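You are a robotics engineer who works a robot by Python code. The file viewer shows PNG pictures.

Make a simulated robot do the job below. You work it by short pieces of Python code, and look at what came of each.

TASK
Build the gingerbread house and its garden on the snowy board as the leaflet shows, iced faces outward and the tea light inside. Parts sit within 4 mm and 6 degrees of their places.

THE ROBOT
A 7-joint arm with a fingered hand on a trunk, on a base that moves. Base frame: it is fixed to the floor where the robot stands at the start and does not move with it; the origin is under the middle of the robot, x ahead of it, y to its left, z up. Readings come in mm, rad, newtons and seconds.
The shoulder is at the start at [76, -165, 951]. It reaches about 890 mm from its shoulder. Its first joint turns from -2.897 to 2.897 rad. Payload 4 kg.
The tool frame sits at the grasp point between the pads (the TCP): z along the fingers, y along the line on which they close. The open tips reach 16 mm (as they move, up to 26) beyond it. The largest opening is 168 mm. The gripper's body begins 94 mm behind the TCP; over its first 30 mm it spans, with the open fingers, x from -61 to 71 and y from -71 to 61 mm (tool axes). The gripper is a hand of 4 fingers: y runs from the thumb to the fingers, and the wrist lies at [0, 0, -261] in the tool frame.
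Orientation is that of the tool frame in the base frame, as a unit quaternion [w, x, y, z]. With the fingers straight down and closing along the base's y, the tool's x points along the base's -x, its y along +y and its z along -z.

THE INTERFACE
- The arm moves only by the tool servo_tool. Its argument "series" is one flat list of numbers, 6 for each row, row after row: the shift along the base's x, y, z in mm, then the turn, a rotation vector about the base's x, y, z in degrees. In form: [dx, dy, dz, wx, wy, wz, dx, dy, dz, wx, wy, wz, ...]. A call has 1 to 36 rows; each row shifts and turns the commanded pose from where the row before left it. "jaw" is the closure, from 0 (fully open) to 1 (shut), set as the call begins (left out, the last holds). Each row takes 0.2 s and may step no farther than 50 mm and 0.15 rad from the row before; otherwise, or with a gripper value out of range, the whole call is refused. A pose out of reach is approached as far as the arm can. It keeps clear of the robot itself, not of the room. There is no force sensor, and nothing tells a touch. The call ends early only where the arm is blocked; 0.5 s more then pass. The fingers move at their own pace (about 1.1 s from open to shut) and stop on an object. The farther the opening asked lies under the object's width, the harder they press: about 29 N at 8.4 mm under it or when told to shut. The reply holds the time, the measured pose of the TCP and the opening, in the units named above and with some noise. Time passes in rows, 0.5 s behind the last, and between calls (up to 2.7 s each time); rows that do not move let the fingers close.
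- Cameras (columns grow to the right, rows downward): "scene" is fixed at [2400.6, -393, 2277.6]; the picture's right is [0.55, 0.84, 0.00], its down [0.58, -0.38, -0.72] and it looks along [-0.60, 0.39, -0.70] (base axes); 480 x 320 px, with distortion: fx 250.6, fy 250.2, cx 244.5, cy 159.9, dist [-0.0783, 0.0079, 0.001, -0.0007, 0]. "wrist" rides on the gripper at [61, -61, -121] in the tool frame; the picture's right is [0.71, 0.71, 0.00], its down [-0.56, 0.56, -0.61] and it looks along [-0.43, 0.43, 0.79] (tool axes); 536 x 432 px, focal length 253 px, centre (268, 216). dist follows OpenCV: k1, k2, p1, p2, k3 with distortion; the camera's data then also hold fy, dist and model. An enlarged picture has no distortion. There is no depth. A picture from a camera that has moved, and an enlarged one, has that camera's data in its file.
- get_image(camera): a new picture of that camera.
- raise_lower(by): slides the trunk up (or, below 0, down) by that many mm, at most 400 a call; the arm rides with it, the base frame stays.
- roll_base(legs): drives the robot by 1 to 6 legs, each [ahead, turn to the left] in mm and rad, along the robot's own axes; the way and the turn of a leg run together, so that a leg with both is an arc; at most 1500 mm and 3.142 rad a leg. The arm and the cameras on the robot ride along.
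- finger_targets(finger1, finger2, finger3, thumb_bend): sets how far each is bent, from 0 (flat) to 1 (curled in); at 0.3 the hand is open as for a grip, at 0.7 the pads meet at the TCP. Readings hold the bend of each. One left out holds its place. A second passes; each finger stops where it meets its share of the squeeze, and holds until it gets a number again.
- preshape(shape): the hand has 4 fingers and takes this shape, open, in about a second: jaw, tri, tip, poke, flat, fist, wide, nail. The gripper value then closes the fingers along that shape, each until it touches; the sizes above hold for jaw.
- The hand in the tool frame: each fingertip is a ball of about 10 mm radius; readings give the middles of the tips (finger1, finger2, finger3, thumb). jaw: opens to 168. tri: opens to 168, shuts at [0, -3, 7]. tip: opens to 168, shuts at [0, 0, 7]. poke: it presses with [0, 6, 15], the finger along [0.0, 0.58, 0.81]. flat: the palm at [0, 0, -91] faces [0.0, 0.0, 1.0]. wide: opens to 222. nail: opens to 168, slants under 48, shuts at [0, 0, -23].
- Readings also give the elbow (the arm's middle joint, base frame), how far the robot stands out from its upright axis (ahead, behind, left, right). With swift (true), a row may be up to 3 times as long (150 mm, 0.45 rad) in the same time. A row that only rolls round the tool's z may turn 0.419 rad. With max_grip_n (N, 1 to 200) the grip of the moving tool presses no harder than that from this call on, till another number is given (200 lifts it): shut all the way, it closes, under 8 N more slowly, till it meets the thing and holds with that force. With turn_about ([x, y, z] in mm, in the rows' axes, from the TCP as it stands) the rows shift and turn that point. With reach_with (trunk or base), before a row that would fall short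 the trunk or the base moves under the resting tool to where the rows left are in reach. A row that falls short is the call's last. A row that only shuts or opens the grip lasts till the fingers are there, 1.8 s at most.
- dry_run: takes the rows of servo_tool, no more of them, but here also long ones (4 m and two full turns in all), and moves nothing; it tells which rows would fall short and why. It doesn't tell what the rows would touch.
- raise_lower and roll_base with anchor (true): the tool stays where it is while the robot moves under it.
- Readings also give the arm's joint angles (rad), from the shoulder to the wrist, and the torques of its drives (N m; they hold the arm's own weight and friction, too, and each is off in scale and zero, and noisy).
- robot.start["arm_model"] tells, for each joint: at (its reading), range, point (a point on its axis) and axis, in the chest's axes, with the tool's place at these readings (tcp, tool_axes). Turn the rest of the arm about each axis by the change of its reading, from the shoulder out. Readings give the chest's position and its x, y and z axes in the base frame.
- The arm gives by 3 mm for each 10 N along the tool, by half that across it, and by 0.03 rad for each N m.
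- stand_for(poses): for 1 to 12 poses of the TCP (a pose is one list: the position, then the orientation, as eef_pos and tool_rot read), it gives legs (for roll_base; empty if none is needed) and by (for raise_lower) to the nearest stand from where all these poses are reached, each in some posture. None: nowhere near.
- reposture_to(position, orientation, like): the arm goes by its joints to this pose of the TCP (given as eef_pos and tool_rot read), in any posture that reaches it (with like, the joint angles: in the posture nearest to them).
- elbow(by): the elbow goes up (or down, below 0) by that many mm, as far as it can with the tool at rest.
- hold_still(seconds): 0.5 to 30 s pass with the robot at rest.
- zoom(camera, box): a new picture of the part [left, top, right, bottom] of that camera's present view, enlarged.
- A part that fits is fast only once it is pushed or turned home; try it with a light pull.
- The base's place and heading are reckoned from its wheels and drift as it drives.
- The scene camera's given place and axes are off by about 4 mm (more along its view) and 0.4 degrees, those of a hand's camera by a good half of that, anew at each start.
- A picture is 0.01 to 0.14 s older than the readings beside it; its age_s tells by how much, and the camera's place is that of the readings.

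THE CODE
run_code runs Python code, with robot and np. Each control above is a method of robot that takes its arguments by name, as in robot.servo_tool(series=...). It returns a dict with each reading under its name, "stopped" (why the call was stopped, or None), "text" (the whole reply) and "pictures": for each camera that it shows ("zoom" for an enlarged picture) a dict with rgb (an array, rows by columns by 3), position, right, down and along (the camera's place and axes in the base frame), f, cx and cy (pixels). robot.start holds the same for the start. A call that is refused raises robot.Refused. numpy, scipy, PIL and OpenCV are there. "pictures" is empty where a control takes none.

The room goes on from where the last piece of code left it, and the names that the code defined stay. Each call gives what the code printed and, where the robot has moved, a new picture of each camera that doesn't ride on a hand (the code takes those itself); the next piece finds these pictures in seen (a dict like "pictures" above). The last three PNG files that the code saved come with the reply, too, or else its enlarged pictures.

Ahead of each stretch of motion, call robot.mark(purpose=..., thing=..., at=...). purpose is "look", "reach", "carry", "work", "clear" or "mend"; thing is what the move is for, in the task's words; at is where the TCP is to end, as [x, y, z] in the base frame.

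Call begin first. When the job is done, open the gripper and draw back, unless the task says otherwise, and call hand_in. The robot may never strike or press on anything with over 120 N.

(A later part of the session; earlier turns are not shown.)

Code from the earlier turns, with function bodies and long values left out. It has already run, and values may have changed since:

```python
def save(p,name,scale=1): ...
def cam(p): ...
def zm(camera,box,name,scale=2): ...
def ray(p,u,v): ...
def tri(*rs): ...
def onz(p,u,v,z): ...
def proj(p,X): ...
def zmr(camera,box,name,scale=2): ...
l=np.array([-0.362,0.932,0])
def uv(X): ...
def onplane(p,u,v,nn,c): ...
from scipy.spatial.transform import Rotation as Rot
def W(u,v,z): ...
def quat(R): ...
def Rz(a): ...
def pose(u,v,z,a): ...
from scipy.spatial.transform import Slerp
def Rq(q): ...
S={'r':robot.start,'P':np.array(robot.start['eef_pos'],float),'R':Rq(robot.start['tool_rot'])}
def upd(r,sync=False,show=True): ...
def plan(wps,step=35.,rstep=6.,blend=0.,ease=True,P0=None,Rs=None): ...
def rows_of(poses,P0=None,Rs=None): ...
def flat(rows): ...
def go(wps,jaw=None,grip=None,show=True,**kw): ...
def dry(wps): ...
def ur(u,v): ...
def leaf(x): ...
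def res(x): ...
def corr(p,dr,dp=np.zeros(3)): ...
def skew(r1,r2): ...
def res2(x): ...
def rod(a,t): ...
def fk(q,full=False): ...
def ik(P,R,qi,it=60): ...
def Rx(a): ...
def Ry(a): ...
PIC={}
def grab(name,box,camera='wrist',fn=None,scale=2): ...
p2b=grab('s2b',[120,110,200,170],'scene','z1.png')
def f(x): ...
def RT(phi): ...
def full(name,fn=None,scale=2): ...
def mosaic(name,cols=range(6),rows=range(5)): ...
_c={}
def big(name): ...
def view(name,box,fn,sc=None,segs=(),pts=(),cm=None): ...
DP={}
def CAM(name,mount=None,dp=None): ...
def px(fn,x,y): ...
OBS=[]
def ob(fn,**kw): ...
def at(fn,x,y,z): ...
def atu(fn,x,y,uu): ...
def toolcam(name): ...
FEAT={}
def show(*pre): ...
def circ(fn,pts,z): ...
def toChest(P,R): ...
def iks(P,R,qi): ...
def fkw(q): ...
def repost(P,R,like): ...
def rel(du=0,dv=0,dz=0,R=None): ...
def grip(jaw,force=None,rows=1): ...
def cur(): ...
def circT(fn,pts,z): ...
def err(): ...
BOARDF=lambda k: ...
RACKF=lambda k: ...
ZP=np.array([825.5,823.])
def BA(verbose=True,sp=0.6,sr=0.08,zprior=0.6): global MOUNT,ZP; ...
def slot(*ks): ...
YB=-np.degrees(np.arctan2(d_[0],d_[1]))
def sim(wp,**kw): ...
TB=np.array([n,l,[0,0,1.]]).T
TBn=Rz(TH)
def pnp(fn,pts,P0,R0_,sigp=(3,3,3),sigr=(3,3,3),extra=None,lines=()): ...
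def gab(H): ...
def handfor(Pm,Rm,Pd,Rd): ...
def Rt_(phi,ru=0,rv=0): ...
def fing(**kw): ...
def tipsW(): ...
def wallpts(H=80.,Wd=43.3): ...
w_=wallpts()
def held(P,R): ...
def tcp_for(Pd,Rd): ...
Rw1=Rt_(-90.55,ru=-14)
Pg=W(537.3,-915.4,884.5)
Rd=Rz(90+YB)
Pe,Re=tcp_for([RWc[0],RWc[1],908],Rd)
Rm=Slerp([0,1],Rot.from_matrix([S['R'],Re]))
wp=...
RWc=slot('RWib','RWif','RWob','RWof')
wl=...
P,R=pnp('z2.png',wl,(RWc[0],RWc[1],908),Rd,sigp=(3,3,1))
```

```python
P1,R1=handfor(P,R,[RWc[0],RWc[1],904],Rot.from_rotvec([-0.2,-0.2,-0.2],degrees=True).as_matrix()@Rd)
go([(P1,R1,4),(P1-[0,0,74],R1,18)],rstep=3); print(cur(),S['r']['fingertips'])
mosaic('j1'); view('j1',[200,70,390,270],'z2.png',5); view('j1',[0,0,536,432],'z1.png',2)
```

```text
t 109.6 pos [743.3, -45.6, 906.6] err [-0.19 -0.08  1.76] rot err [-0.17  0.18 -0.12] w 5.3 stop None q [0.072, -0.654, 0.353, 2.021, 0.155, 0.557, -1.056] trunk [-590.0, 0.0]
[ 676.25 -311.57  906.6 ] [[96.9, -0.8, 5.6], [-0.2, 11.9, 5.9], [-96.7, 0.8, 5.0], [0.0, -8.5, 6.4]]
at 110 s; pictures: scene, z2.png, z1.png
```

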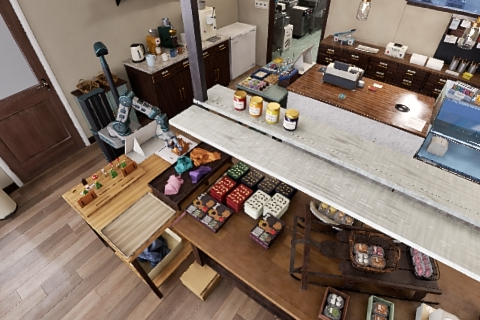

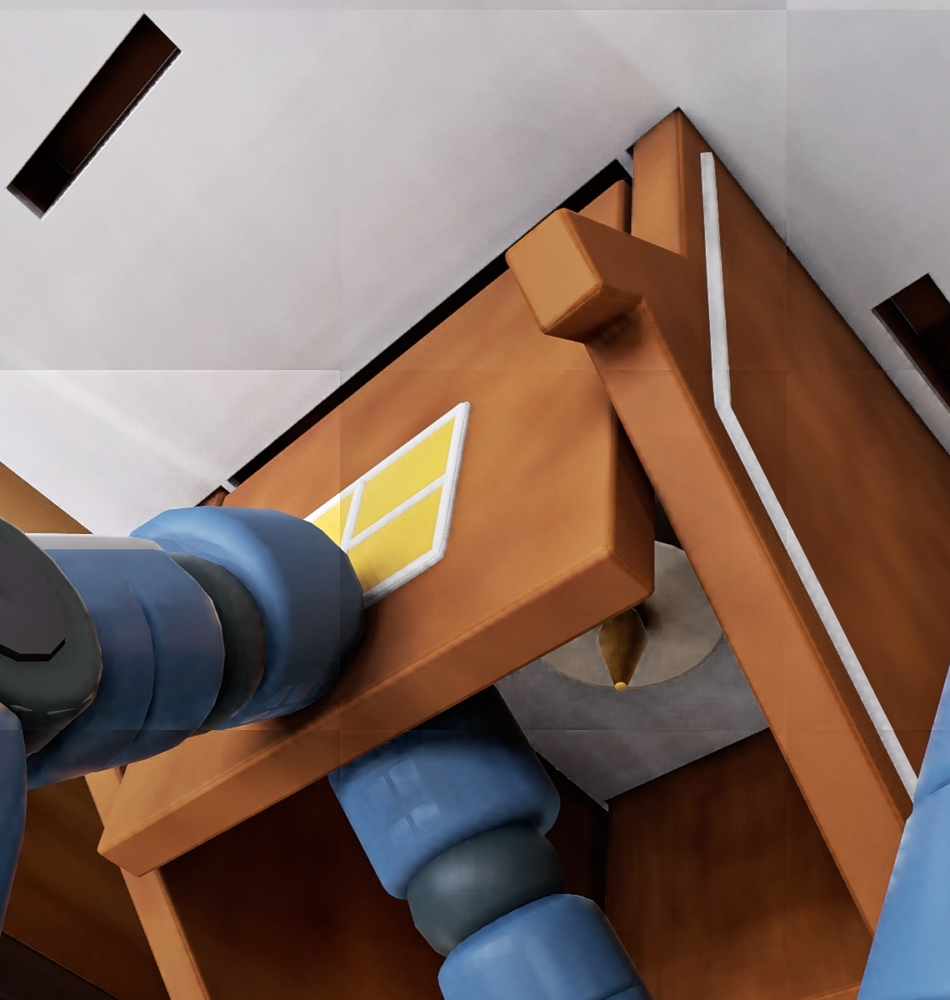

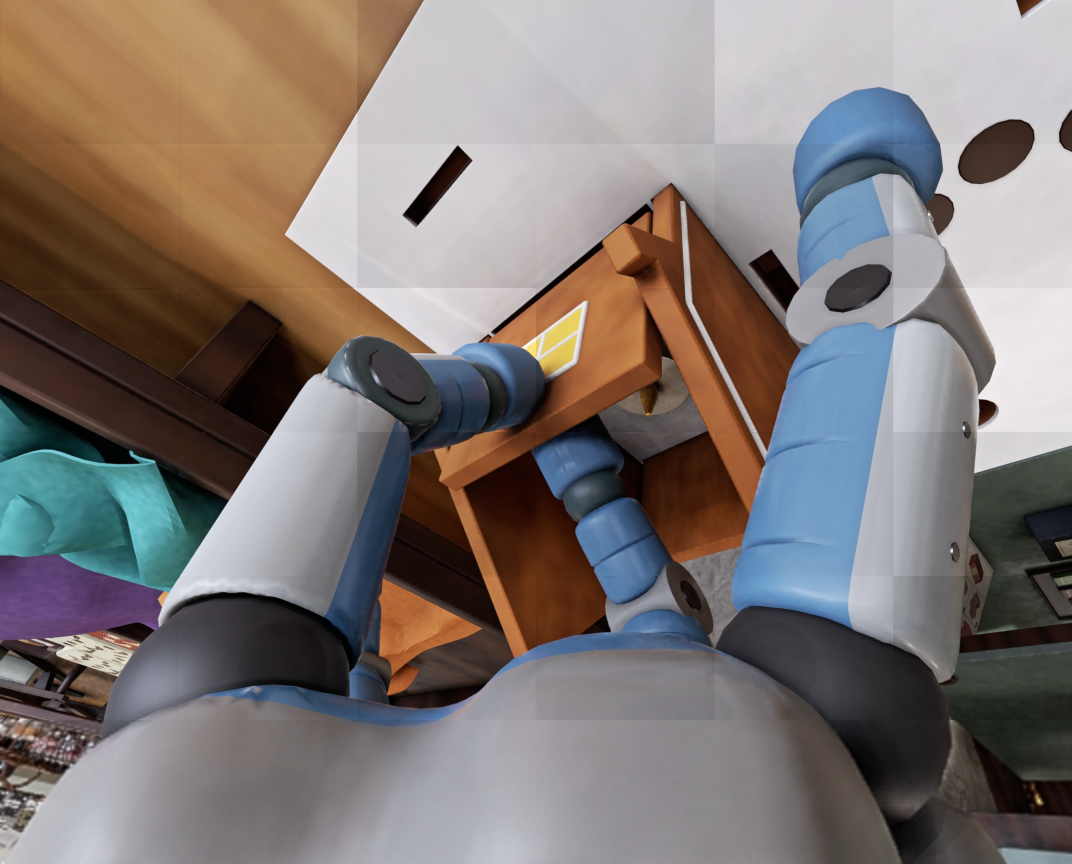

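```python
ob('z2.png',RWob=(227,479),RWof=(617,157),FGor=(679,105),FGir=(624,150),BGir=(221,484),TRof=(143,12),TRif=(184,50),TRib=(42,221),TRob=(5,188),Dor=(929,272),Dir=(871,309))
BA(1)
print('slot',at('z2.png',617,157,ZP[0]),at('z2.png',227,479,ZP[0]))
for z in (830,831.5,833): print(z,at('z2.png',621,178,z),at('z2.png',224,497,z))
P,R=pnp('z2.png',wl,(RWc[0],RWc[1],831.5),Rd,sigp=(3,3,1)); print(slot('RWib','RWif','RWob','RWof'))
```

```text
mount [ 1.04 -1.45 -3.29  0.19  0.03 -0.1 ] sd [0.38 0.46 0.77 0.04 0.07 0.08] z board, rack [825.26 820.21] rms px 0.115
  j1 [-0.01  0.08  0.88  0.04 -0.02 -0.04]
slot [ 636.46 -312.91  825.26] [ 723.93 -313.86  825.26]
830 [ 636.51 -311.79  830.  ] [ 723.91 -313.19  830.  ]
831.5 [ 636.09 -312.31  831.5 ] [ 722.74 -313.69  831.5 ]
833 [ 635.66 -312.82  833.  ] [ 721.58 -314.2   833.  ]
pose [ 679.81 -309.17  830.89] rot [-0.38  0.06 -0.28] res [-0.42 -0.86  0.49  0.6  -0.07  0.01  0.12  0.16 -0.24 -0.28  0.09  0.96  0.08 -0.42]
[ 680.34 -308.97  825.24]
at 110 s; pictures: none, as the robot has not moved
```

```python
go([rel(0.6,0,-9)],step=3,ease=False); print(cur(),S['r']['joint torques'])
mosaic('j2',range(2,5),range(0,4)); view('j2',[200,70,390,270],'z2.png',5)
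```

```text
t 110.9 pos [745.2, -45.0, 898.1] err [1.15 0.3  2.26] rot err [-0.03  0.08 -0.11] w 5.3 stop None q [0.073, -0.654, 0.374, 2.028, 0.152, 0.529, -1.052] trunk [-590.0, 0.0]
[ 678.24 -311.7   898.1 ] [-0.08, -0.55, -10.96, -3.64, -0.05, 0.2, 0.08]
at 111 s; pictures: scene, z2.png
```

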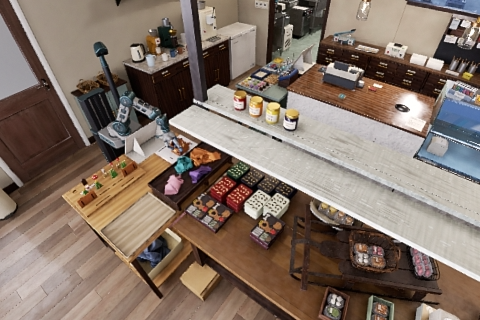

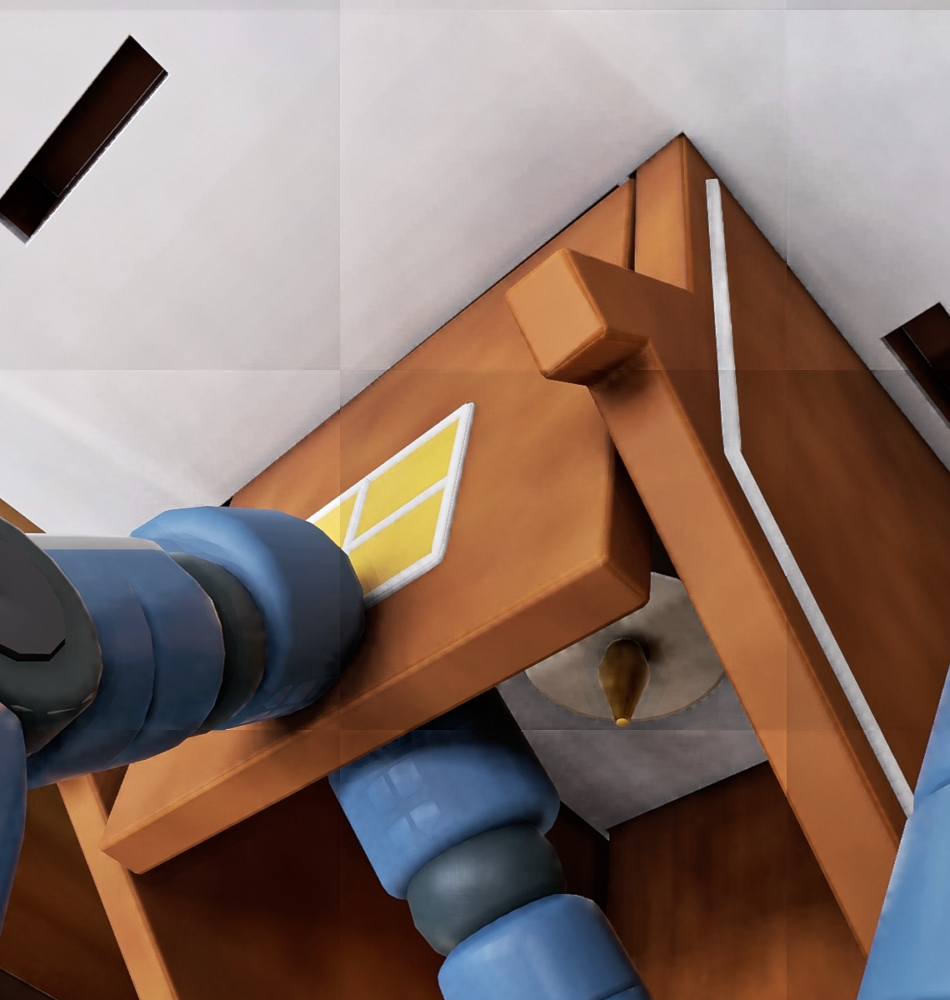

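```python
view('j2',[305,90,345,120],'z1.png',22); view('j2',[230,155,262,182],'z3.png',22)
ob('z2.png',RWof=(616,183),FGor=(682,130),TRof=(157,34),TRif=(170,73),TRib=(28,246),Dor=(939,301),Dir=(879,338),RWob=(229,497))
OBS[:]=[o for o in OBS if not(o[0]=='j2' and o[1]=='RWob')]
BA(1)
P,R=pnp('z2.png',[(w_['tf1'],(606,560)),(w_['tb1'],(650,601)),(w_['tf2'],(98,848)),(w_['tb2'],(140,875)),(w_['b1'],(628,178))],(RWc[0],RWc[1],824),Rd,sigp=(3,3,1.5))
print(P+R@w_['b1'],P+R@w_['b2'],uv(FEAT['RWof']),uv(FEAT['RWob']))
```

```text
mount [ 1.03 -1.32 -3.75  0.19  0.03 -0.12] sd [0.38 0.45 0.75 0.04 0.07 0.08] z board, rack [825.32 820.57] rms px 0.244
  outlier ('j2', 'TRof') [-5.15 -0.02]
  j2 [-0.98 -0.03  0.81  0.    0.04 -0.  ]
pose [ 679.14 -309.13  823.28] rot [ 0.02  0.88 -0.39] res [-0.46 -0.59  0.64  1.08 -0.23 -0.25  0.29  0.13 -0.11  0.03]
[ 635.78 -312.38  823.94] [ 722.36 -313.88  822.61] [ 636.64 -313.07  825.29] [ 724.2  -313.88  825.3 ]
at 111 s; pictures: z1.png, z3.png
```

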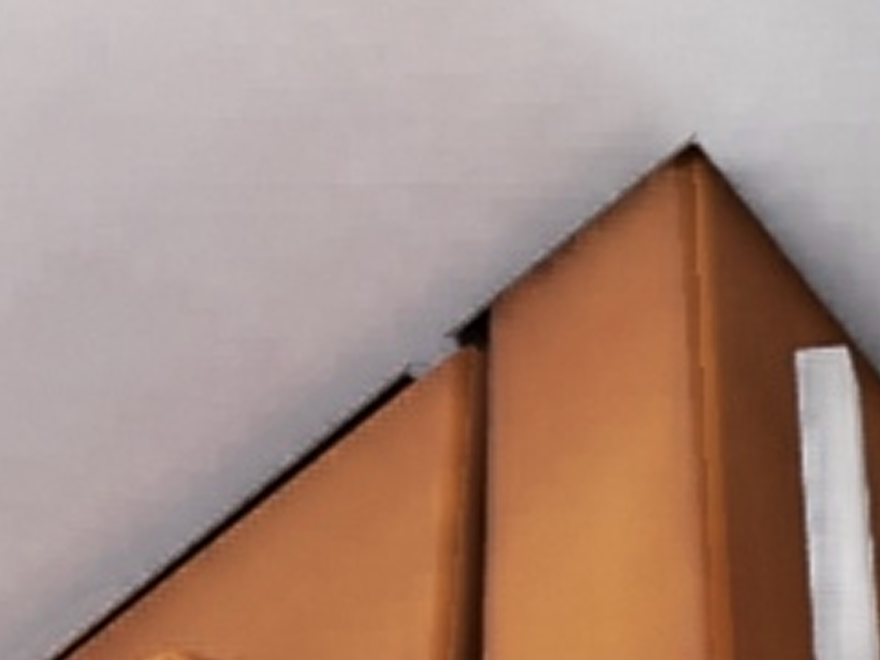

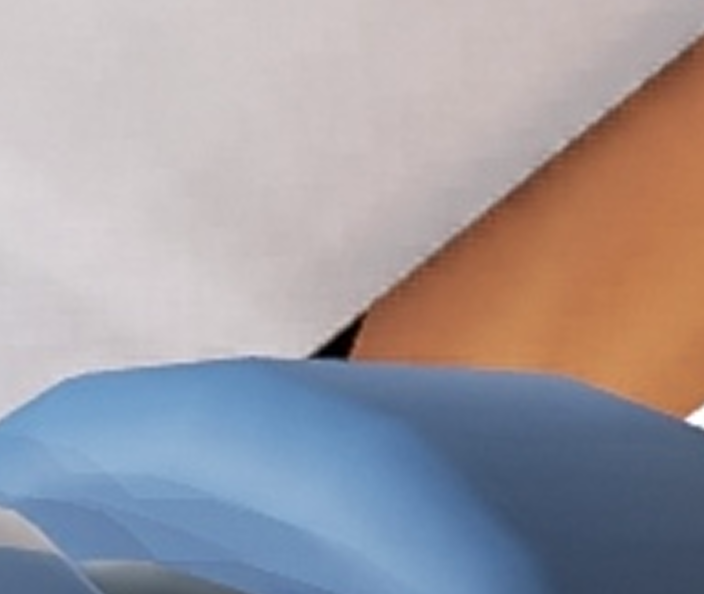

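```python
OBS[:]=[o for o in OBS if not(o[0]=='j2' and o[1]=='TRof')]; BA(0)
robot.mark(purpose='mend',thing='right side wall',at=[float(x) for x in S['P']-[0,0,11]])
Rn=TBn@Ry(-1.1)@TBn.T@S['R']
go([rel(0,0,2.5),rel(1.0,0,2.5,Rn),rel(1.0,0,-2.0,Rn)],step=2.5,rstep=1.2,ease=False); print(cur(),S['r']['joint torques'])
mosaic('j3',range(2,5),range(0,4)); view('j3',[200,70,390,270],'z2.png',5)
```

```text
mount [ 1.03 -1.33 -3.74  0.19  0.03 -0.12] sd [0.38 0.45 0.75 0.04 0.07 0.08] z board, rack [825.33 820.56] rms px 0.116
t 111.9 pos [747.0, -45.4, 897.9] err [ 2.02 -0.46  4.06] rot err [ 0.07  0.26 -0.07] w 5.6 stop None q [0.073, -0.661, 0.372, 2.042, 0.159, 0.501, -1.049] trunk [-590.0, 0.0]
[ 679.77 -312.73  897.9 ] [0.37, 0.39, -11.0, -4.79, 0.49, -0.71, 0.08]
at 112 s; pictures: scene, z2.png
```

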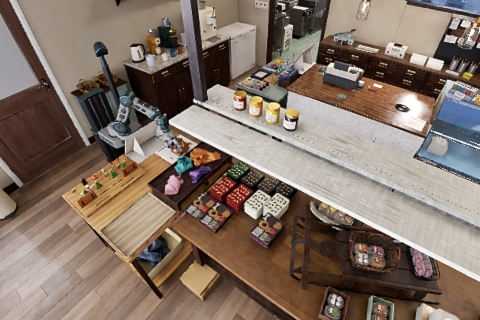

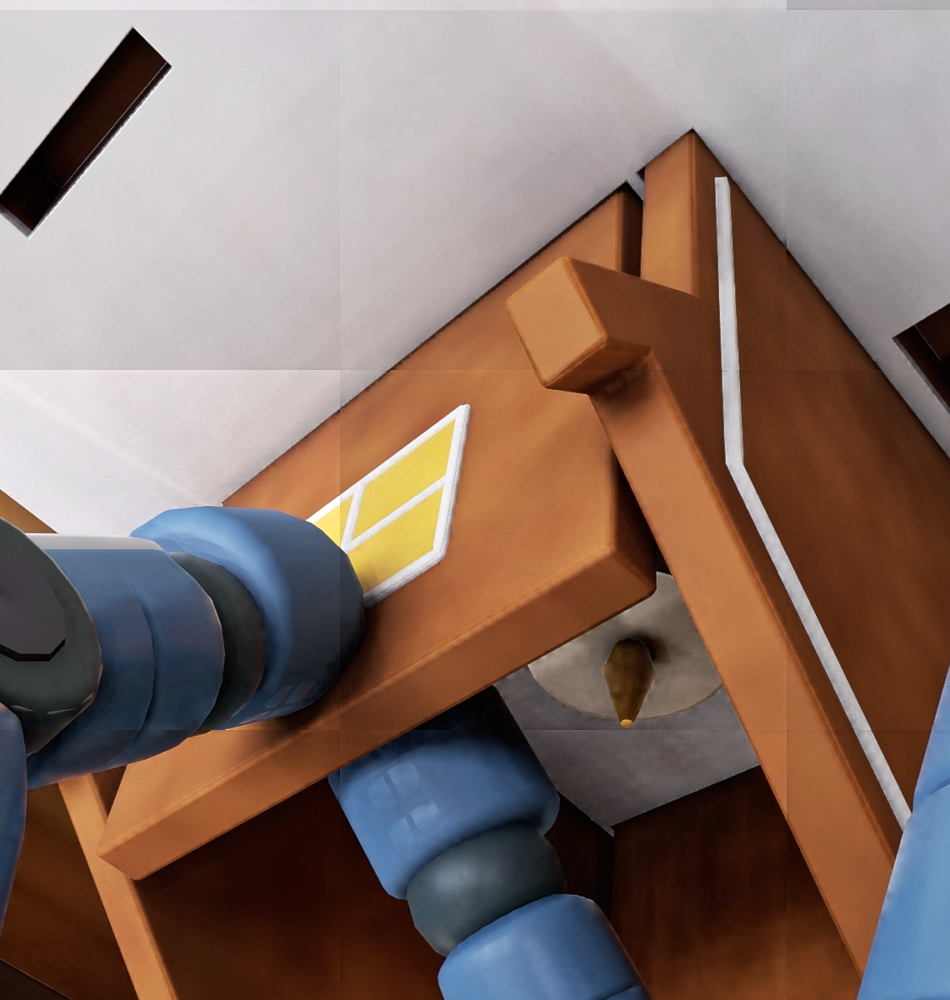

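```python
view('j3',[305,90,345,120],'z1.png',22); view('j3',[230,155,262,182],'z3.png',22)
ob('z2.png',RWof=(627,179),FGor=(692,126),FGir=(636,172),TRof=(133,26),TRif=(174,66),TRib=(29,239),Dir=(891,337))
BA(1)
P,R=pnp('z2.png',[(w_['tf1'],(611,549)),(w_['tb1'],(656,590)),(w_['tf2'],(96,853)),(w_['tb2'],(139,881))],(RWc[0],RWc[1],824),Rd,sigp=(3,3,1.5),lines=[(w_['b1'],w_['tf1'],(618,250))])
print(P+R@w_['b1'],P+R@w_['b2'],uv(FEAT['RWof']),uv(FEAT['RWob']))
```

```text
mount [ 0.95 -1.33 -3.73  0.19  0.04 -0.13] sd [0.37 0.45 0.73 0.04 0.07 0.08] z board, rack [825.33 820.55] rms px 0.115
  j3 [ 0.21 -0.65  0.13 -0.03  0.01 -0.04]
pose [ 682.43 -308.62  822.32] rot [ 0.36 -1.65 -0.39] res [-0.36 -0.62  0.49  1.18 -0.18 -0.16  0.21  0.09 -0.05]
[ 639.09 -311.85  821.04] [ 725.64 -313.38  823.54] [ 636.66 -313.01  825.28] [ 724.23 -313.81  825.31]
at 112 s; pictures: z1.png, z3.png
```

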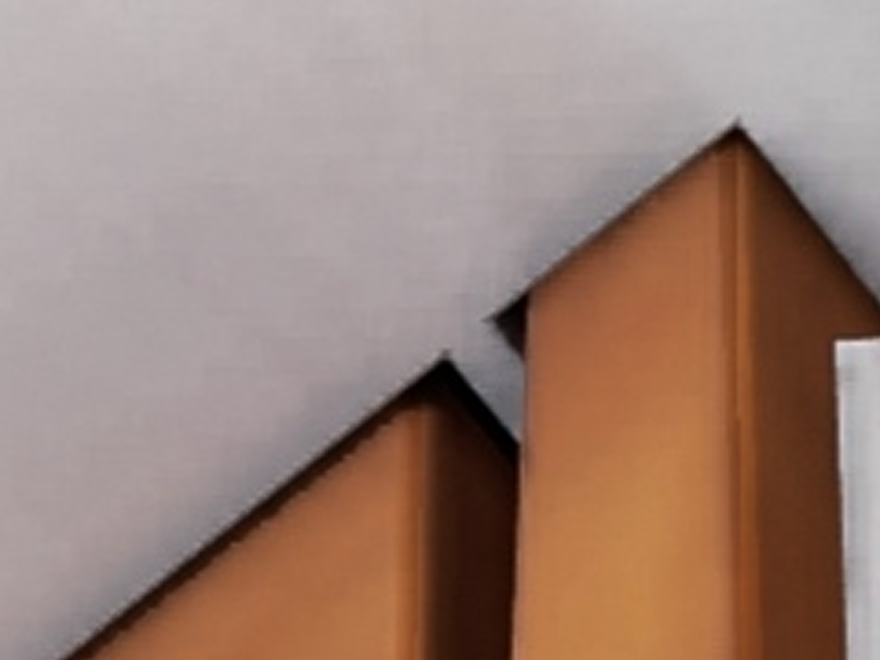

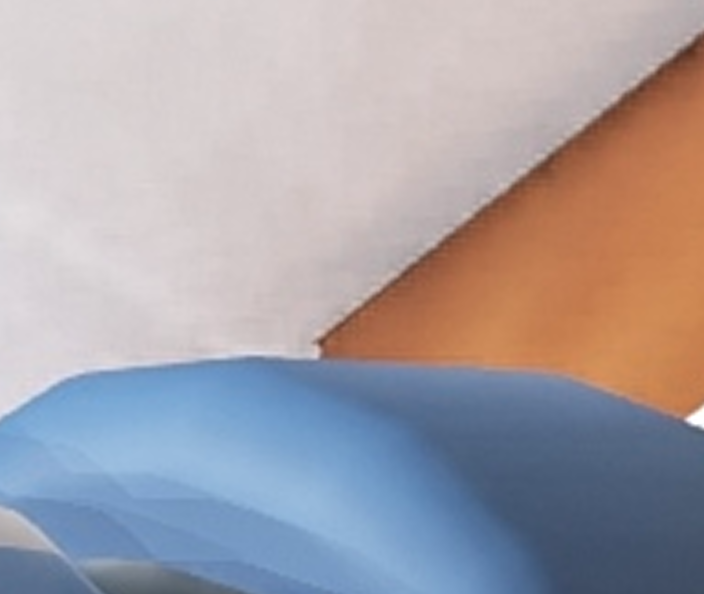

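```python
Rn=TBn@Ry(0.4)@TBn.T@S['R']
go([rel(0,0,2.8),rel(-1.2,0.2,2.8,Rn),rel(-1.2,0.2,2.6,Rn,)+(0.2,),rel(-1.2,0.2,-1.5,Rn)],step=2.0,rstep=1.2,ease=False); print(cur(),S['r']['joint torques'])
mosaic('j4',range(2,5),range(0,4)); view('j4',[200,70,390,270],'z2.png',5)
```

```text
t 113.2 pos [745.8, -45.1, 895.9] err [2.01 0.09 3.56] rot err [ 0.21 -0.11 -0.07] w 5.4 stop None q [0.073, -0.661, 0.374, 2.046, 0.159, 0.496, -1.047] trunk [-590.0, 0.0]
[ 678.76 -312.01  895.9 ] [-0.57, 0.24, -12.06, -5.32, 0.22, -0.39, 0.07]
at 113 s; pictures: scene, z2.png
```

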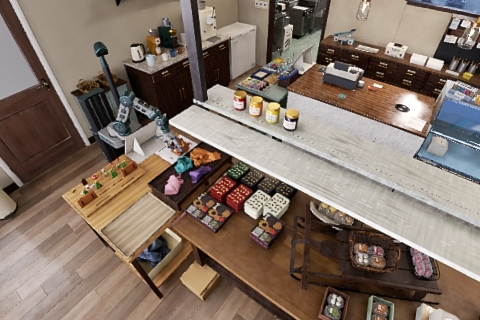

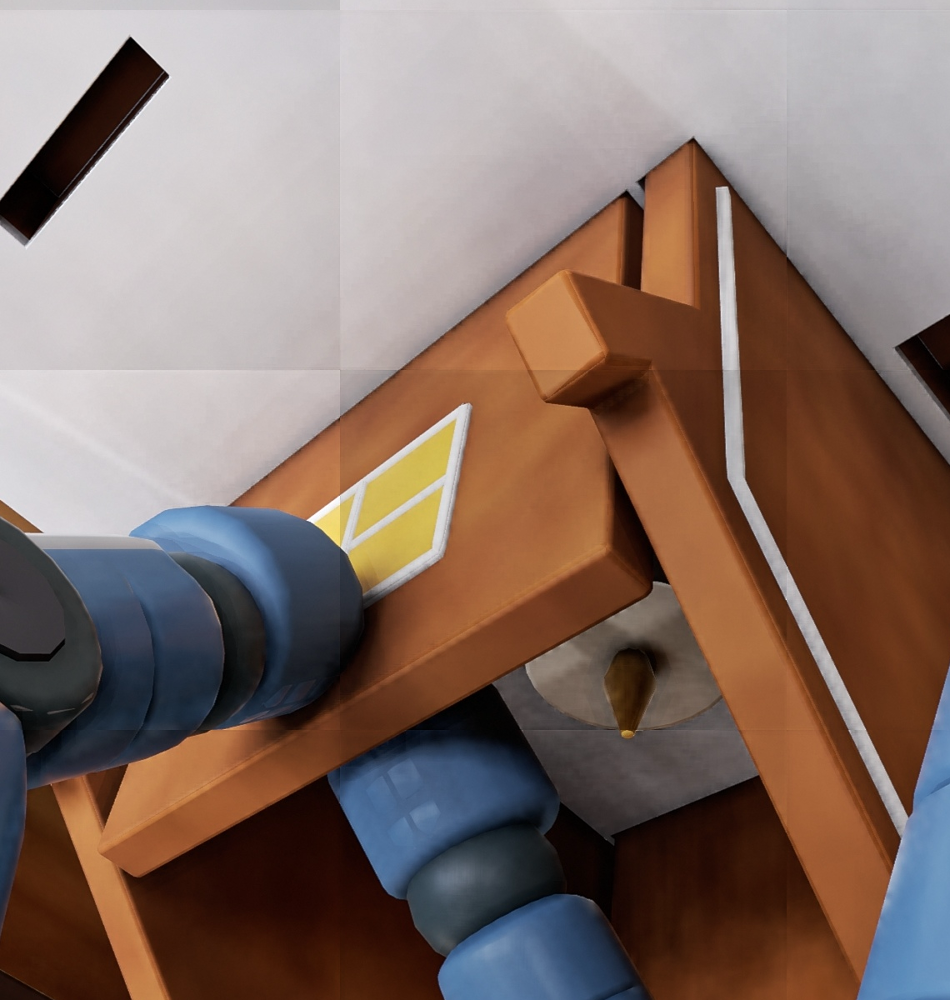

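```python
robot.mark(purpose='carry',thing='right side wall',at=[float(x) for x in S['P']-[0,0,8]])
z0=cur()[2]
go([rel(0,0,-3)],step=3,ease=False); print(cur(),S['r']['joint torques'])
if z0-cur()[2]>2:
    go([rel(0,0,-5.5)],step=3,ease=False); print(cur(),S['r']['joint torques'])
mosaic('j5',range(2,5),range(0,4)); view('j5',[200,70,390,270],'z2.png',5)
```

```text
t 113.9 pos [745.4, -46.3, 892.4] err [ 1.61 -1.11  3.06] rot err [ 0.21 -0.11 -0.07] w 5.4 stop None q [0.075, -0.663, 0.38, 2.051, 0.157, 0.483, -1.045] trunk [-590.0, 0.0]
[ 677.95 -312.99  892.4 ] [-0.45, 0.07, -11.9, -5.24, 0.27, -0.39, 0.12]
t 114.7 pos [745.6, -44.9, 885.0] err [1.81 0.29 1.16] rot err [ 0.21 -0.11 -0.07] w 5.4 stop None q [0.075, -0.663, 0.396, 2.056, 0.157, 0.463, -1.04] trunk [-590.0, 0.0]
[ 678.65 -311.75  885.  ] [-0.04, -0.04, -12.06, -4.89, 0.25, -0.33, 0.05]
at 115 s; pictures: scene, z2.png
```

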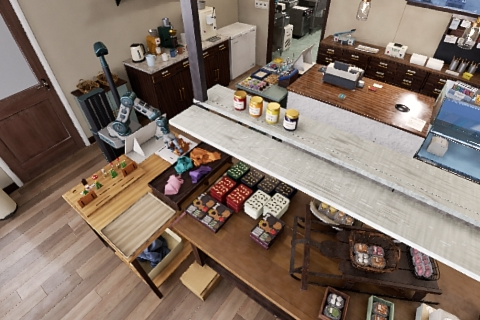

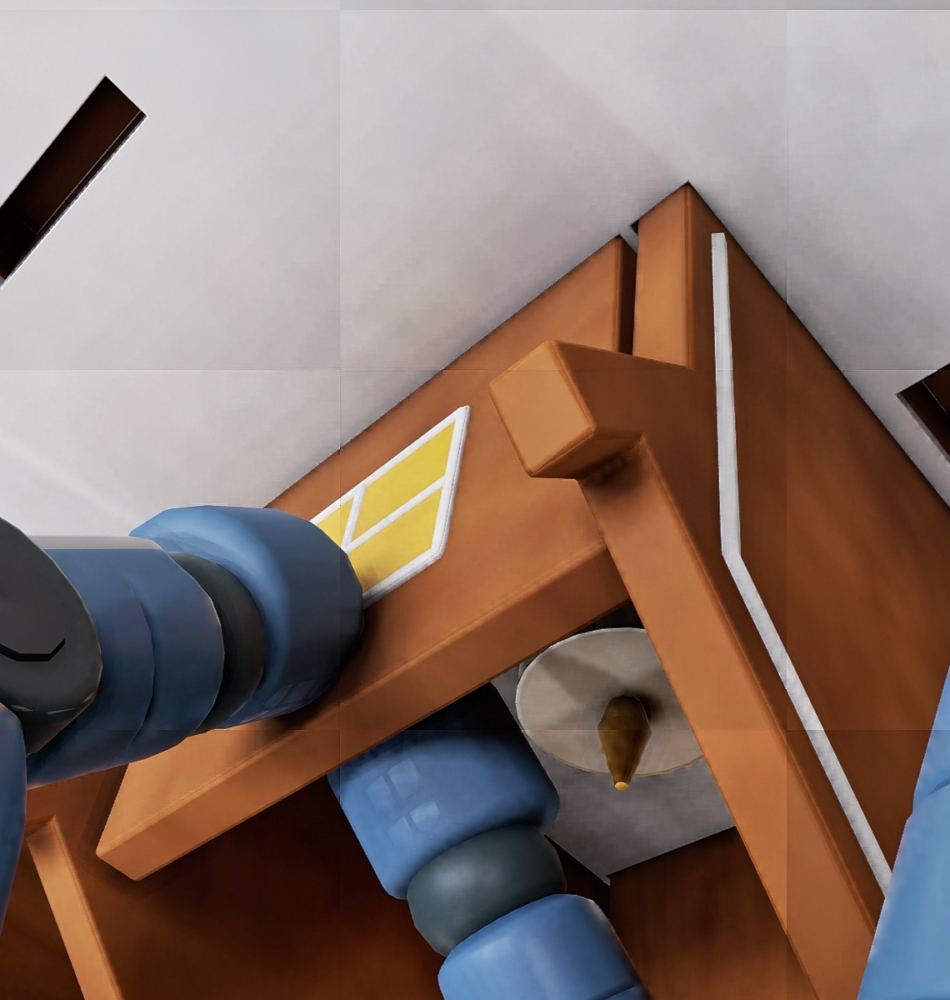

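```python
robot.mark(purpose='clear',thing='right side wall',at=[float(x) for x in W(672,-312,990)])
grip(0.84)
def scn(name,box,fn,sc=2):
    p=dict(robot.zoom(camera='scene',box=box)['pictures']['zoom']); p['scene']=True; PIC[name]=p; _c.pop(name,None)
    view(name,[0,0,480,320],fn,sc); return p
scn('s1',[68,168,113,198],'z1.png',2.25); scn('s2',[92,150,137,180],'z2.png',2.25)
print(PIC['s1']['f'])
```

```text
t 116.1 pos [745.6, -44.9, 885.2] err [1.81 0.29 1.36] rot err [ 0.21 -0.11 -0.07] w 29.0 stop None q [0.075, -0.663, 0.396, 2.056, 0.157, 0.463, -1.04] trunk [-590.0, 0.0]
   tips [[121.2, 0.0, -11.8], [-0.1, 23.1, 6.2], [-122.6, -0.4, -11.6], [0.0, -23.1, 6.9]] [0.07, 0.64, 0.06, 0.63]
2427.7
at 116 s; pictures: scene, z1.png, z2.png
```

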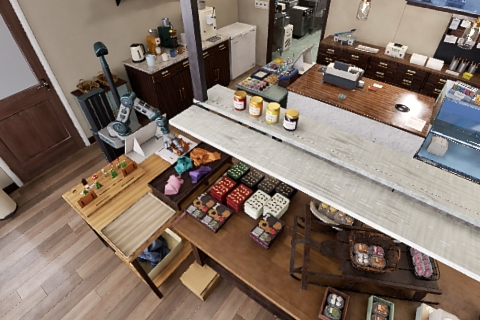

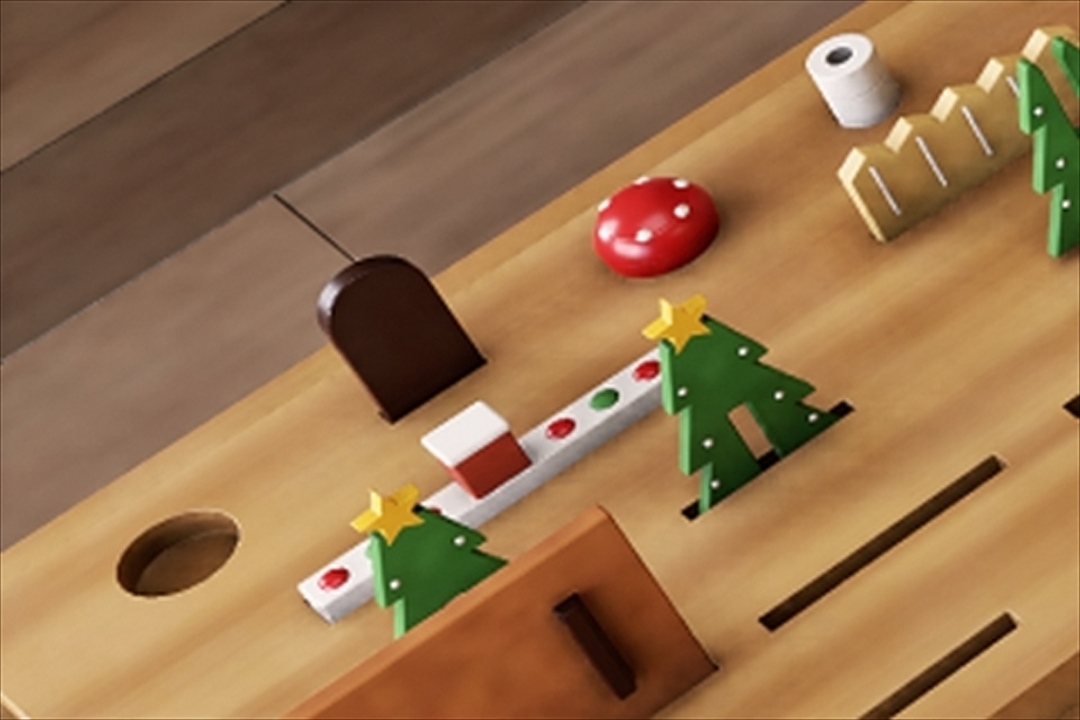

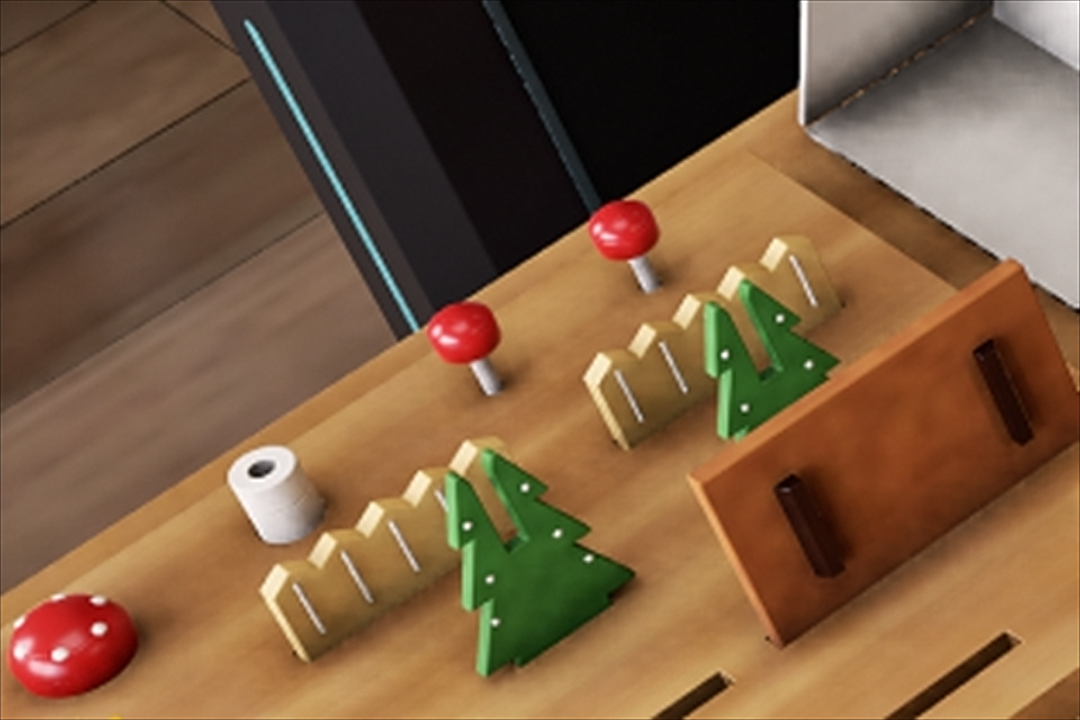

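```python
def obs_scene(fn,**kw):
    for k,(x,y) in kw.items():
        nme,u_,v_=px(fn,x,y); a=PIC[nme]; b=PIC['s1']
        OBS[:]=[o for o in OBS if not(o[0]=='s1' and o[1]==k)]
        OBS.append(('s1',k,(u_-a['cx'])/a['f']*b['f']+b['cx'],(v_-a['cy'])/a['f']*b['f']+b['cy']))
obs_scene('z1.png',rg1=(333,578),rg4=(559,428),rg5=(604,398),rg6=(647,370),t2a=(680,513),t2d=(690,521),t2b=(846,400),t2c=(857,409),Kg1fl=(1008,612),Kg1bl=(1019,624),cp4=(681,183),cp6=(682,211),cp5=(643,236),cp3=(608,230),dsR=(375,411))
obs_scene('z2.png',Kw2fl=(1005,631),Kw2bl=(1022,641),Kr2fr=(765,635))
PIC['s0']=dict(p2b); PIC['s0']['scene']=True; view('s0',[0,0,480,320],'z4.jpg',2)
obs_scene('z4.jpg',FGor=(610,445),FGol=(716,371),BGol=(803,418),BGor=(697,497),stemH=(724,324),loL=(657,358),loR=(583,411),st1=(632,394),st4=(586,360))
BA(1); DP['s2']=DP['s1']; DP['s0']=DP['s1']
def atv(fn,x,y,vv):
    nme,u_,v_=px(fn,x,y); return uv(onplane(CAM(nme),u_,v_,l,vv))
ub=at('z1.png',440,392,ZP[1])[0]; print('door back',ub)
for k,x,y in [('top',372,262),('R',392,420),('L',486,361),('archR',328,318),('archL',432,275)]: print(k,atu('z1.png',x,y,ub))
print('chimney',[atu('z1.png',x,y,418) for x,y in [(451,465),(510,428),(478,497)]])
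print('roof back',at('z2.png',780,645,ZP[1]),'ribs',[atu('z2.png',x,y,543.5+6) for x,y in [(778,492),(798,481),(822,578),(843,566),(977,355),(996,344),(1018,446),(1033,436)]])
print('ribs on plate',[atu('z2.png',x,y,543.5) for x,y in [(775,487),(794,473),(974,349),(992,338)]], 'top',atu('z2.png',700,485,543.5),atu('z2.png',1021,266,543.5))
ub=at('z2.png',565,634,ZP[1])[0]; print('tree back',ub)
for k,x,y in [('tipR',456,478),('tipL',493,450),('slotb',508,551),('slotb',523,541),('t3R',458,549),('t3L',548,488),('t2R',472,611),('t2L',590,530),('t1R',486,676),('t1L',636,572),('tabR',519,667),('tabL',612,603)]: print(k,atu('z2.png',x,y,ub))
print('tree b2',atu('z2.png',714,304,ub+1),atu('z2.png',751,280,ub+1))
ub=at('z2.png',370,622,ZP[1])[0]; print('fence back',ub,[atu('z2.png',x,y,ub) for x,y in [(306,660),(272,598),(287,571),(320,568),(493,443)]])
print('fence2',[atu('z2.png',x,y,ub+1) for x,y in [(624,449),(608,357),(792,243),(843,303)]])
print('stem',at('z2.png',262,469,850),at('z2.png',290,520,ZP[1]),'lolli',at('z2.png',492,388,ZP[1]),at('z2.png',651,287,ZP[1]))
print('lolli head',atu('z2.png',464,333,347),atu('z2.png',624,230,348),'stem top',atu('z2.png',262,469,347))
show('cp')
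```

```text
mount [ 0.95 -1.36 -3.36  0.19  0.05 -0.14] sd [0.33 0.45 0.64 0.04 0.06 0.07] z board, rack [825.37 820.43] rms px 1.726
  outlier ('s1', 'Kw2fl') [-30.68   4.19]
  outlier ('s1', 'Kw2bl') [-30.7   4.4]
  outlier ('s1', 'FGor') [-0.91  0.02]
  outlier ('s1', 'FGol') [-0.79 -0.63]
  s1 [-11.5  -17.07   4.41  -0.16  -0.01  -0.14]
door back 351.4772671342642
top [ 351.48 -962.3   883.33]
R [ 351.48 -984.85  821.67]
L [ 351.48 -951.22  820.78]
archR [ 351.48 -982.55  873.37]
archL [ 351.48 -949.79  864.97]
chimney [array([ 418.  , -988.65,  848.12]), array([ 418.  , -968.13,  847.36]), array([ 418.  , -987.67,  830.07])]
roof back [ 541.66 -739.55  820.43] ribs [array([ 549.5 , -720.03,  885.67]), array([ 549.5 , -712.55,  884.65]), array([ 549.5 , -719.73,  842.08]), array([ 549.5 , -711.68,  841.04]), array([ 549.5 , -639.84,  885.71]), array([ 549.5 , -632.27,  884.92]), array([ 549.5 , -639.9 ,  839.92]), array([ 549.5 , -633.64,  839.71])]
ribs on plate [array([ 543.5 , -718.11,  882.8 ]), array([ 543.5 , -710.47,  883.15]), array([ 543.5 , -637.54,  883.28]), array([ 543.5 , -630.27,  882.77])] top [ 543.5  -739.54  902.33] [ 543.5  -610.82  902.52]
tree back 476.21955153991524
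tipR [ 476.22 -785.97  904.67]
tipL [ 476.22 -771.51  905.95]
slotb [ 476.22 -782.8   865.69]
slotb [ 476.22 -777.07  865.65]
t3R [ 476.22 -796.3   878.64]
t3L [ 476.22 -761.89  878.93]
t2R [ 476.22 -802.08  852.59]
t2L [ 476.22 -756.38  852.99]
t1R [ 476.22 -808.41  825.02]
t1L [ 476.22 -749.58  825.44]
tabR [ 476.22 -797.83  819.92]
tabL [ 476.22 -761.37  819.94]
tree b2 [ 477.22 -686.19  906.83] [ 477.22 -671.49  906.67]
fence back 415.7806641852856 [array([ 415.78, -839.26,  822.26]), array([ 415.78, -838.36,  853.28]), array([ 415.78, -830.02,  859.49]), array([ 415.78, -820.65,  852.66]), array([ 415.78, -752.47,  856.64])]
fence2 [array([ 416.78, -715.14,  822.33]), array([ 416.78, -705.56,  861.32]), array([ 416.78, -631.1 ,  858.57]), array([ 416.78, -623.82,  822.  ])]
stem [ 353.2  -804.47  850.  ] [ 348.58 -803.87  820.43] lolli [ 348.55 -723.81  820.43] [ 349.86 -659.02  820.43]
lolli head [ 347.   -722.82  846.99] [ 348.   -657.85  847.76] stem top [ 347.   -802.88  844.86]
cp1 [ 335.58 -889.97  836.61]
cp2 [ 335.52 -875.46  836.72]
cp3 [ 347.74 -897.08  836.47]
cp4 [ 348.01 -868.48  837.13]
cp5 [ 360.25 -890.23  836.76]
cp6 [ 360.47 -875.63  836.8 ]
at 116 s; pictures: none, as the robot has not moved
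```

```python
OBS[:]=[o for o in OBS if not(o[0]=='s1' and o[1] in('Kw2fl','Kw2bl'))]; BA(0); DP['s2']=DP['s1']; DP['s0']=DP['s1']
Rdo=Rt_(-0.55,rv=-2)
wp=[(S['P']+[0,0,112],S['R'],30),(W(660,-420,1010),Rt_(0,rv=-8)),(W(600,-660,1010),Rdo),(W(390,-930,990),Rdo),(W(347,-968,925),Rdo,30)]
dry(wp)
robot.mark(purpose='reach',thing='door',at=[float(x) for x in W(347,-968,871)])
go(wp,step=45,rstep=8,blend=0.4,jaw=0.69); print(cur())
fing(finger1=0.3,finger3=0.38)
mosaic('k0'); view('k0',[0,0,536,432],'z1.png',2); view('k0',[200,100,350,230],'z2.png',7)
```

```text
mount [ 0.99 -1.36 -3.27  0.19  0.04 -0.14] sd [0.33 0.45 0.64 0.04 0.06 0.07] z board, rack [825.39 820.39] rms px 0.127
  outlier ('s1', 'FGor') [-0.9   0.02]
  outlier ('s1', 'FGol') [-0.8  -0.62]
every row is in reach
fingertips at the last pose, as now bent (base frame): [[560.0, -819.0, 933.0], [667.0, -755.0, 921.0], [790.0, -734.0, 942.0], [683.0, -798.0, 919.0]]
t 121.6 pos [674.8, -777.4, 926.8] err [ 0.98 -0.84  1.8 ] rot err [ 0.17  0.17 -0.28] w 52.6 stop None q [1.396, -0.253, 0.302, 1.976, -0.049, 0.85, -2.651] trunk [-590.0, 0.0]
[ 347.49 -968.81  926.8 ]
t 122.8 pos [675.0, -777.3, 926.8] err [ 1.18 -0.74  1.8 ] rot err [ 0.17  0.17 -0.28] w 88.1 stop None q [1.396, -0.255, 0.302, 1.976, -0.049, 0.85, -2.651] trunk [-590.0, 0.0]
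   tips [[97.3, -0.2, 5.9], [-0.6, 35.4, 6.4], [-111.9, 0.3, -2.7], [0.4, -34.6, 6.6]] [0.27, 0.58, 0.15, 0.58]
at 123 s; pictures: scene, z1.png, z2.png
```

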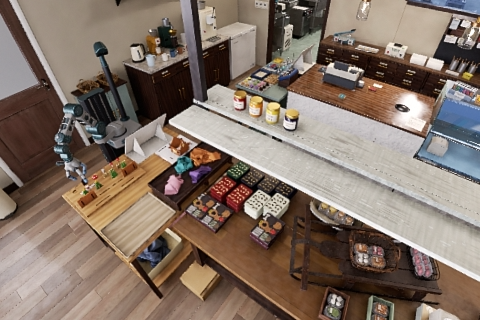

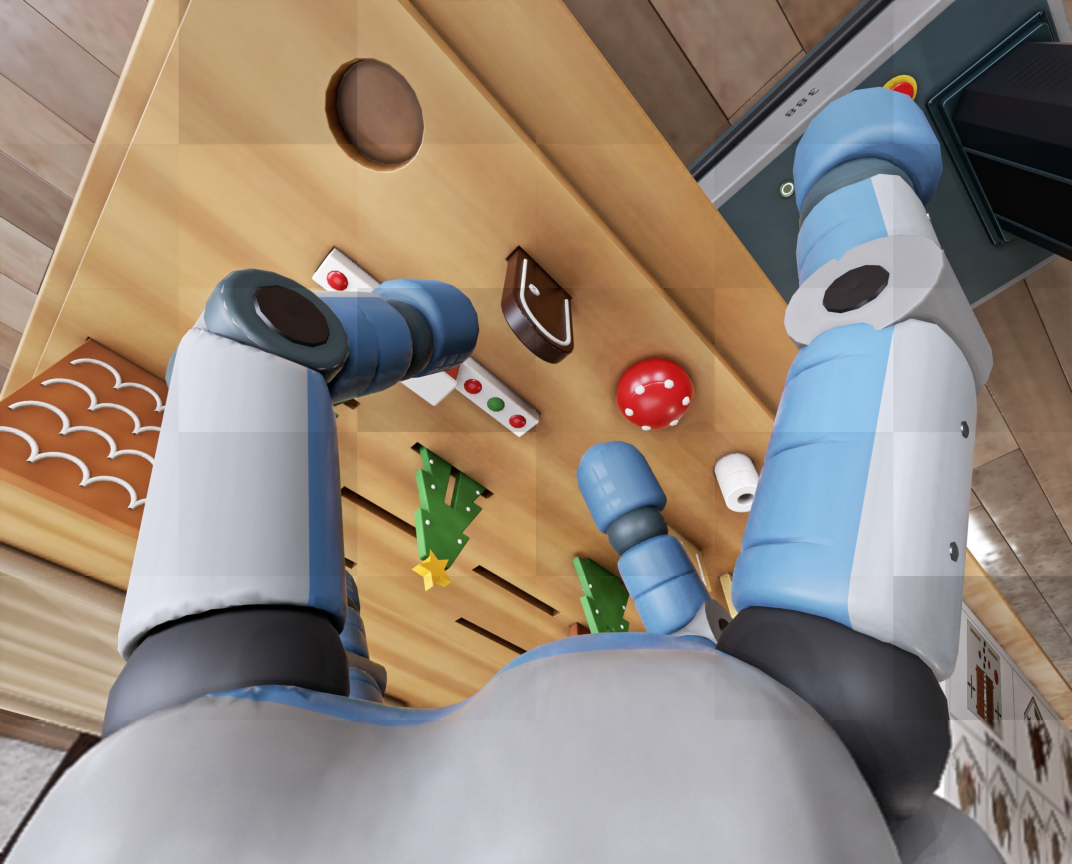

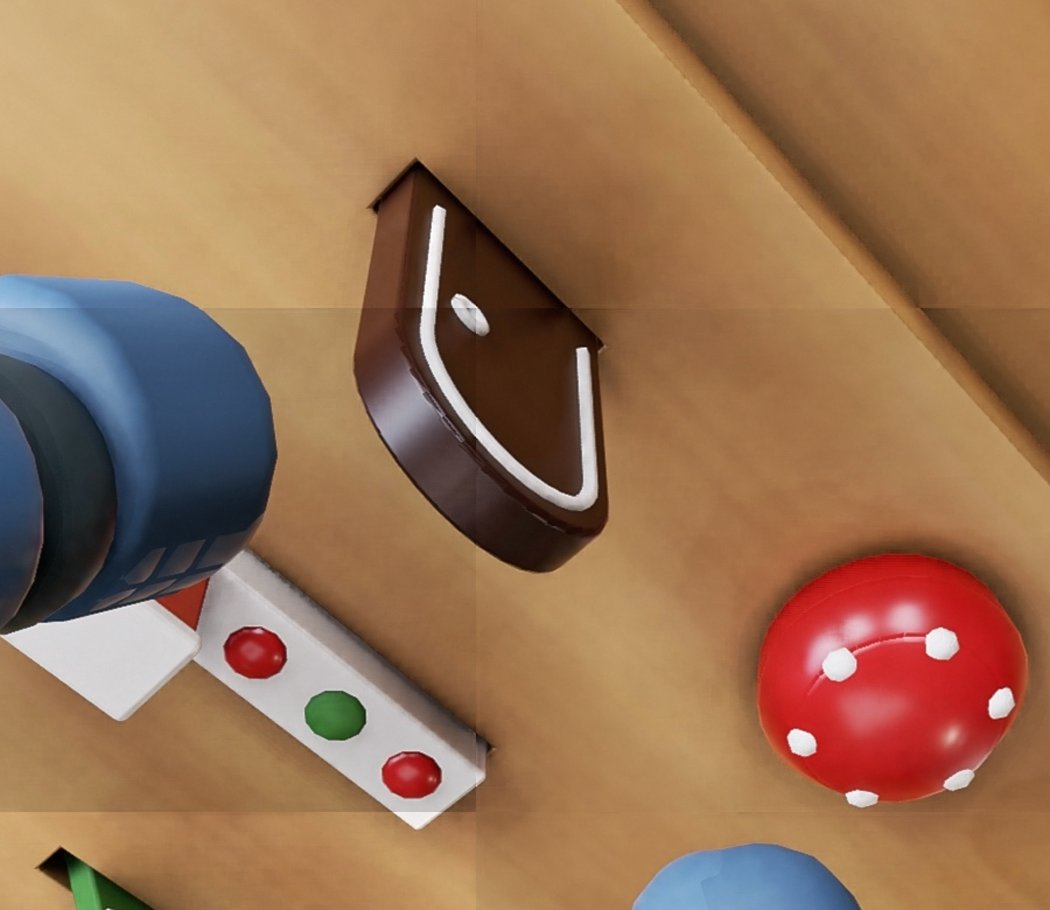

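```python
ob('z2.png',dsR=(416,157),dsL=(607,347),KdBR=(366,207),rg4=(255,652),rg5=(335,715),rg6=(411,774),rsL=(496,748),cp1=(839,664),cp2=(941,643),cp4=(1001,703),cp3=(802,742),knob=(470,315),t2a=(61,846),t2d=(36,867))
BA(1); show('ds','Kd','knob','cp')
def door_outline(x,hc=57.,r=17.):
    return [np.array([x,-r,0]),np.array([x,-r,hc])]+[np.array([x,-r*np.cos(a),hc+r*np.sin(a)]) for a in np.linspace(0,np.pi,13)[1:]]+[np.array([x,r,0])]
def segs_of(poly,P,R,col=(0,255,255),close=False):
    Q=[TB@(np.array(P)+R@np.array(p_,float)) for p_ in poly]
    return [(Q[i],Q[(i+1)%len(Q)],col) for i in range(len(Q)-(0 if close else 1))]
Pd=(uv(FEAT['dsR'])+uv(FEAT['dsL']))/2+[4.5,0,0]; Pd[2]=808.4; print(Pd)
view('k0',[235,110,305,195],'z2.png',11,segs=segs_of(door_outline(-4),Pd,Rz(-0.55))+segs_of(door_outline(4),Pd,Rz(-0.55),(255,255,0)))
```

```text
mount [ 0.92 -1.41 -3.43  0.18  0.03 -0.14] sd [0.32 0.45 0.63 0.04 0.06 0.07] z board, rack [825.33 820.49] rms px 0.967
  outlier ('b0', 'cp3') [0.19 9.39]
  outlier ('s1', 'FGor') [-0.91  0.03]
  outlier ('s1', 'FGol') [-0.8  -0.62]
  outlier ('k0', 'cp1') [14.61 -2.75]
  outlier ('k0', 'cp2') [8.78 8.72]
  outlier ('k0', 'cp4') [-5.75 11.1 ]
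  outlier ('k0', 'cp3') [-0.17 -0.99]
  s1 [-10.14 -17.42   3.18  -0.18   0.05  -0.17]
KdBR [ 351.55 -985.97  820.49]
cp1 [ 335.4  -889.92  836.65]
cp2 [ 335.31 -875.46  836.74]
cp3 [ 355.88 -897.43  845.74]
cp4 [ 347.76 -868.49  837.2 ]
cp5 [ 359.98 -890.25  836.99]
cp6 [ 360.21 -875.65  837.03]
dsL [ 342.76 -950.08  820.5 ]
dsR [ 342.28 -985.71  820.51]
knob [ 342.44 -975.01  851.1 ]
[ 347.02 -967.9   808.4 ]
at 123 s; pictures: z2.png
```

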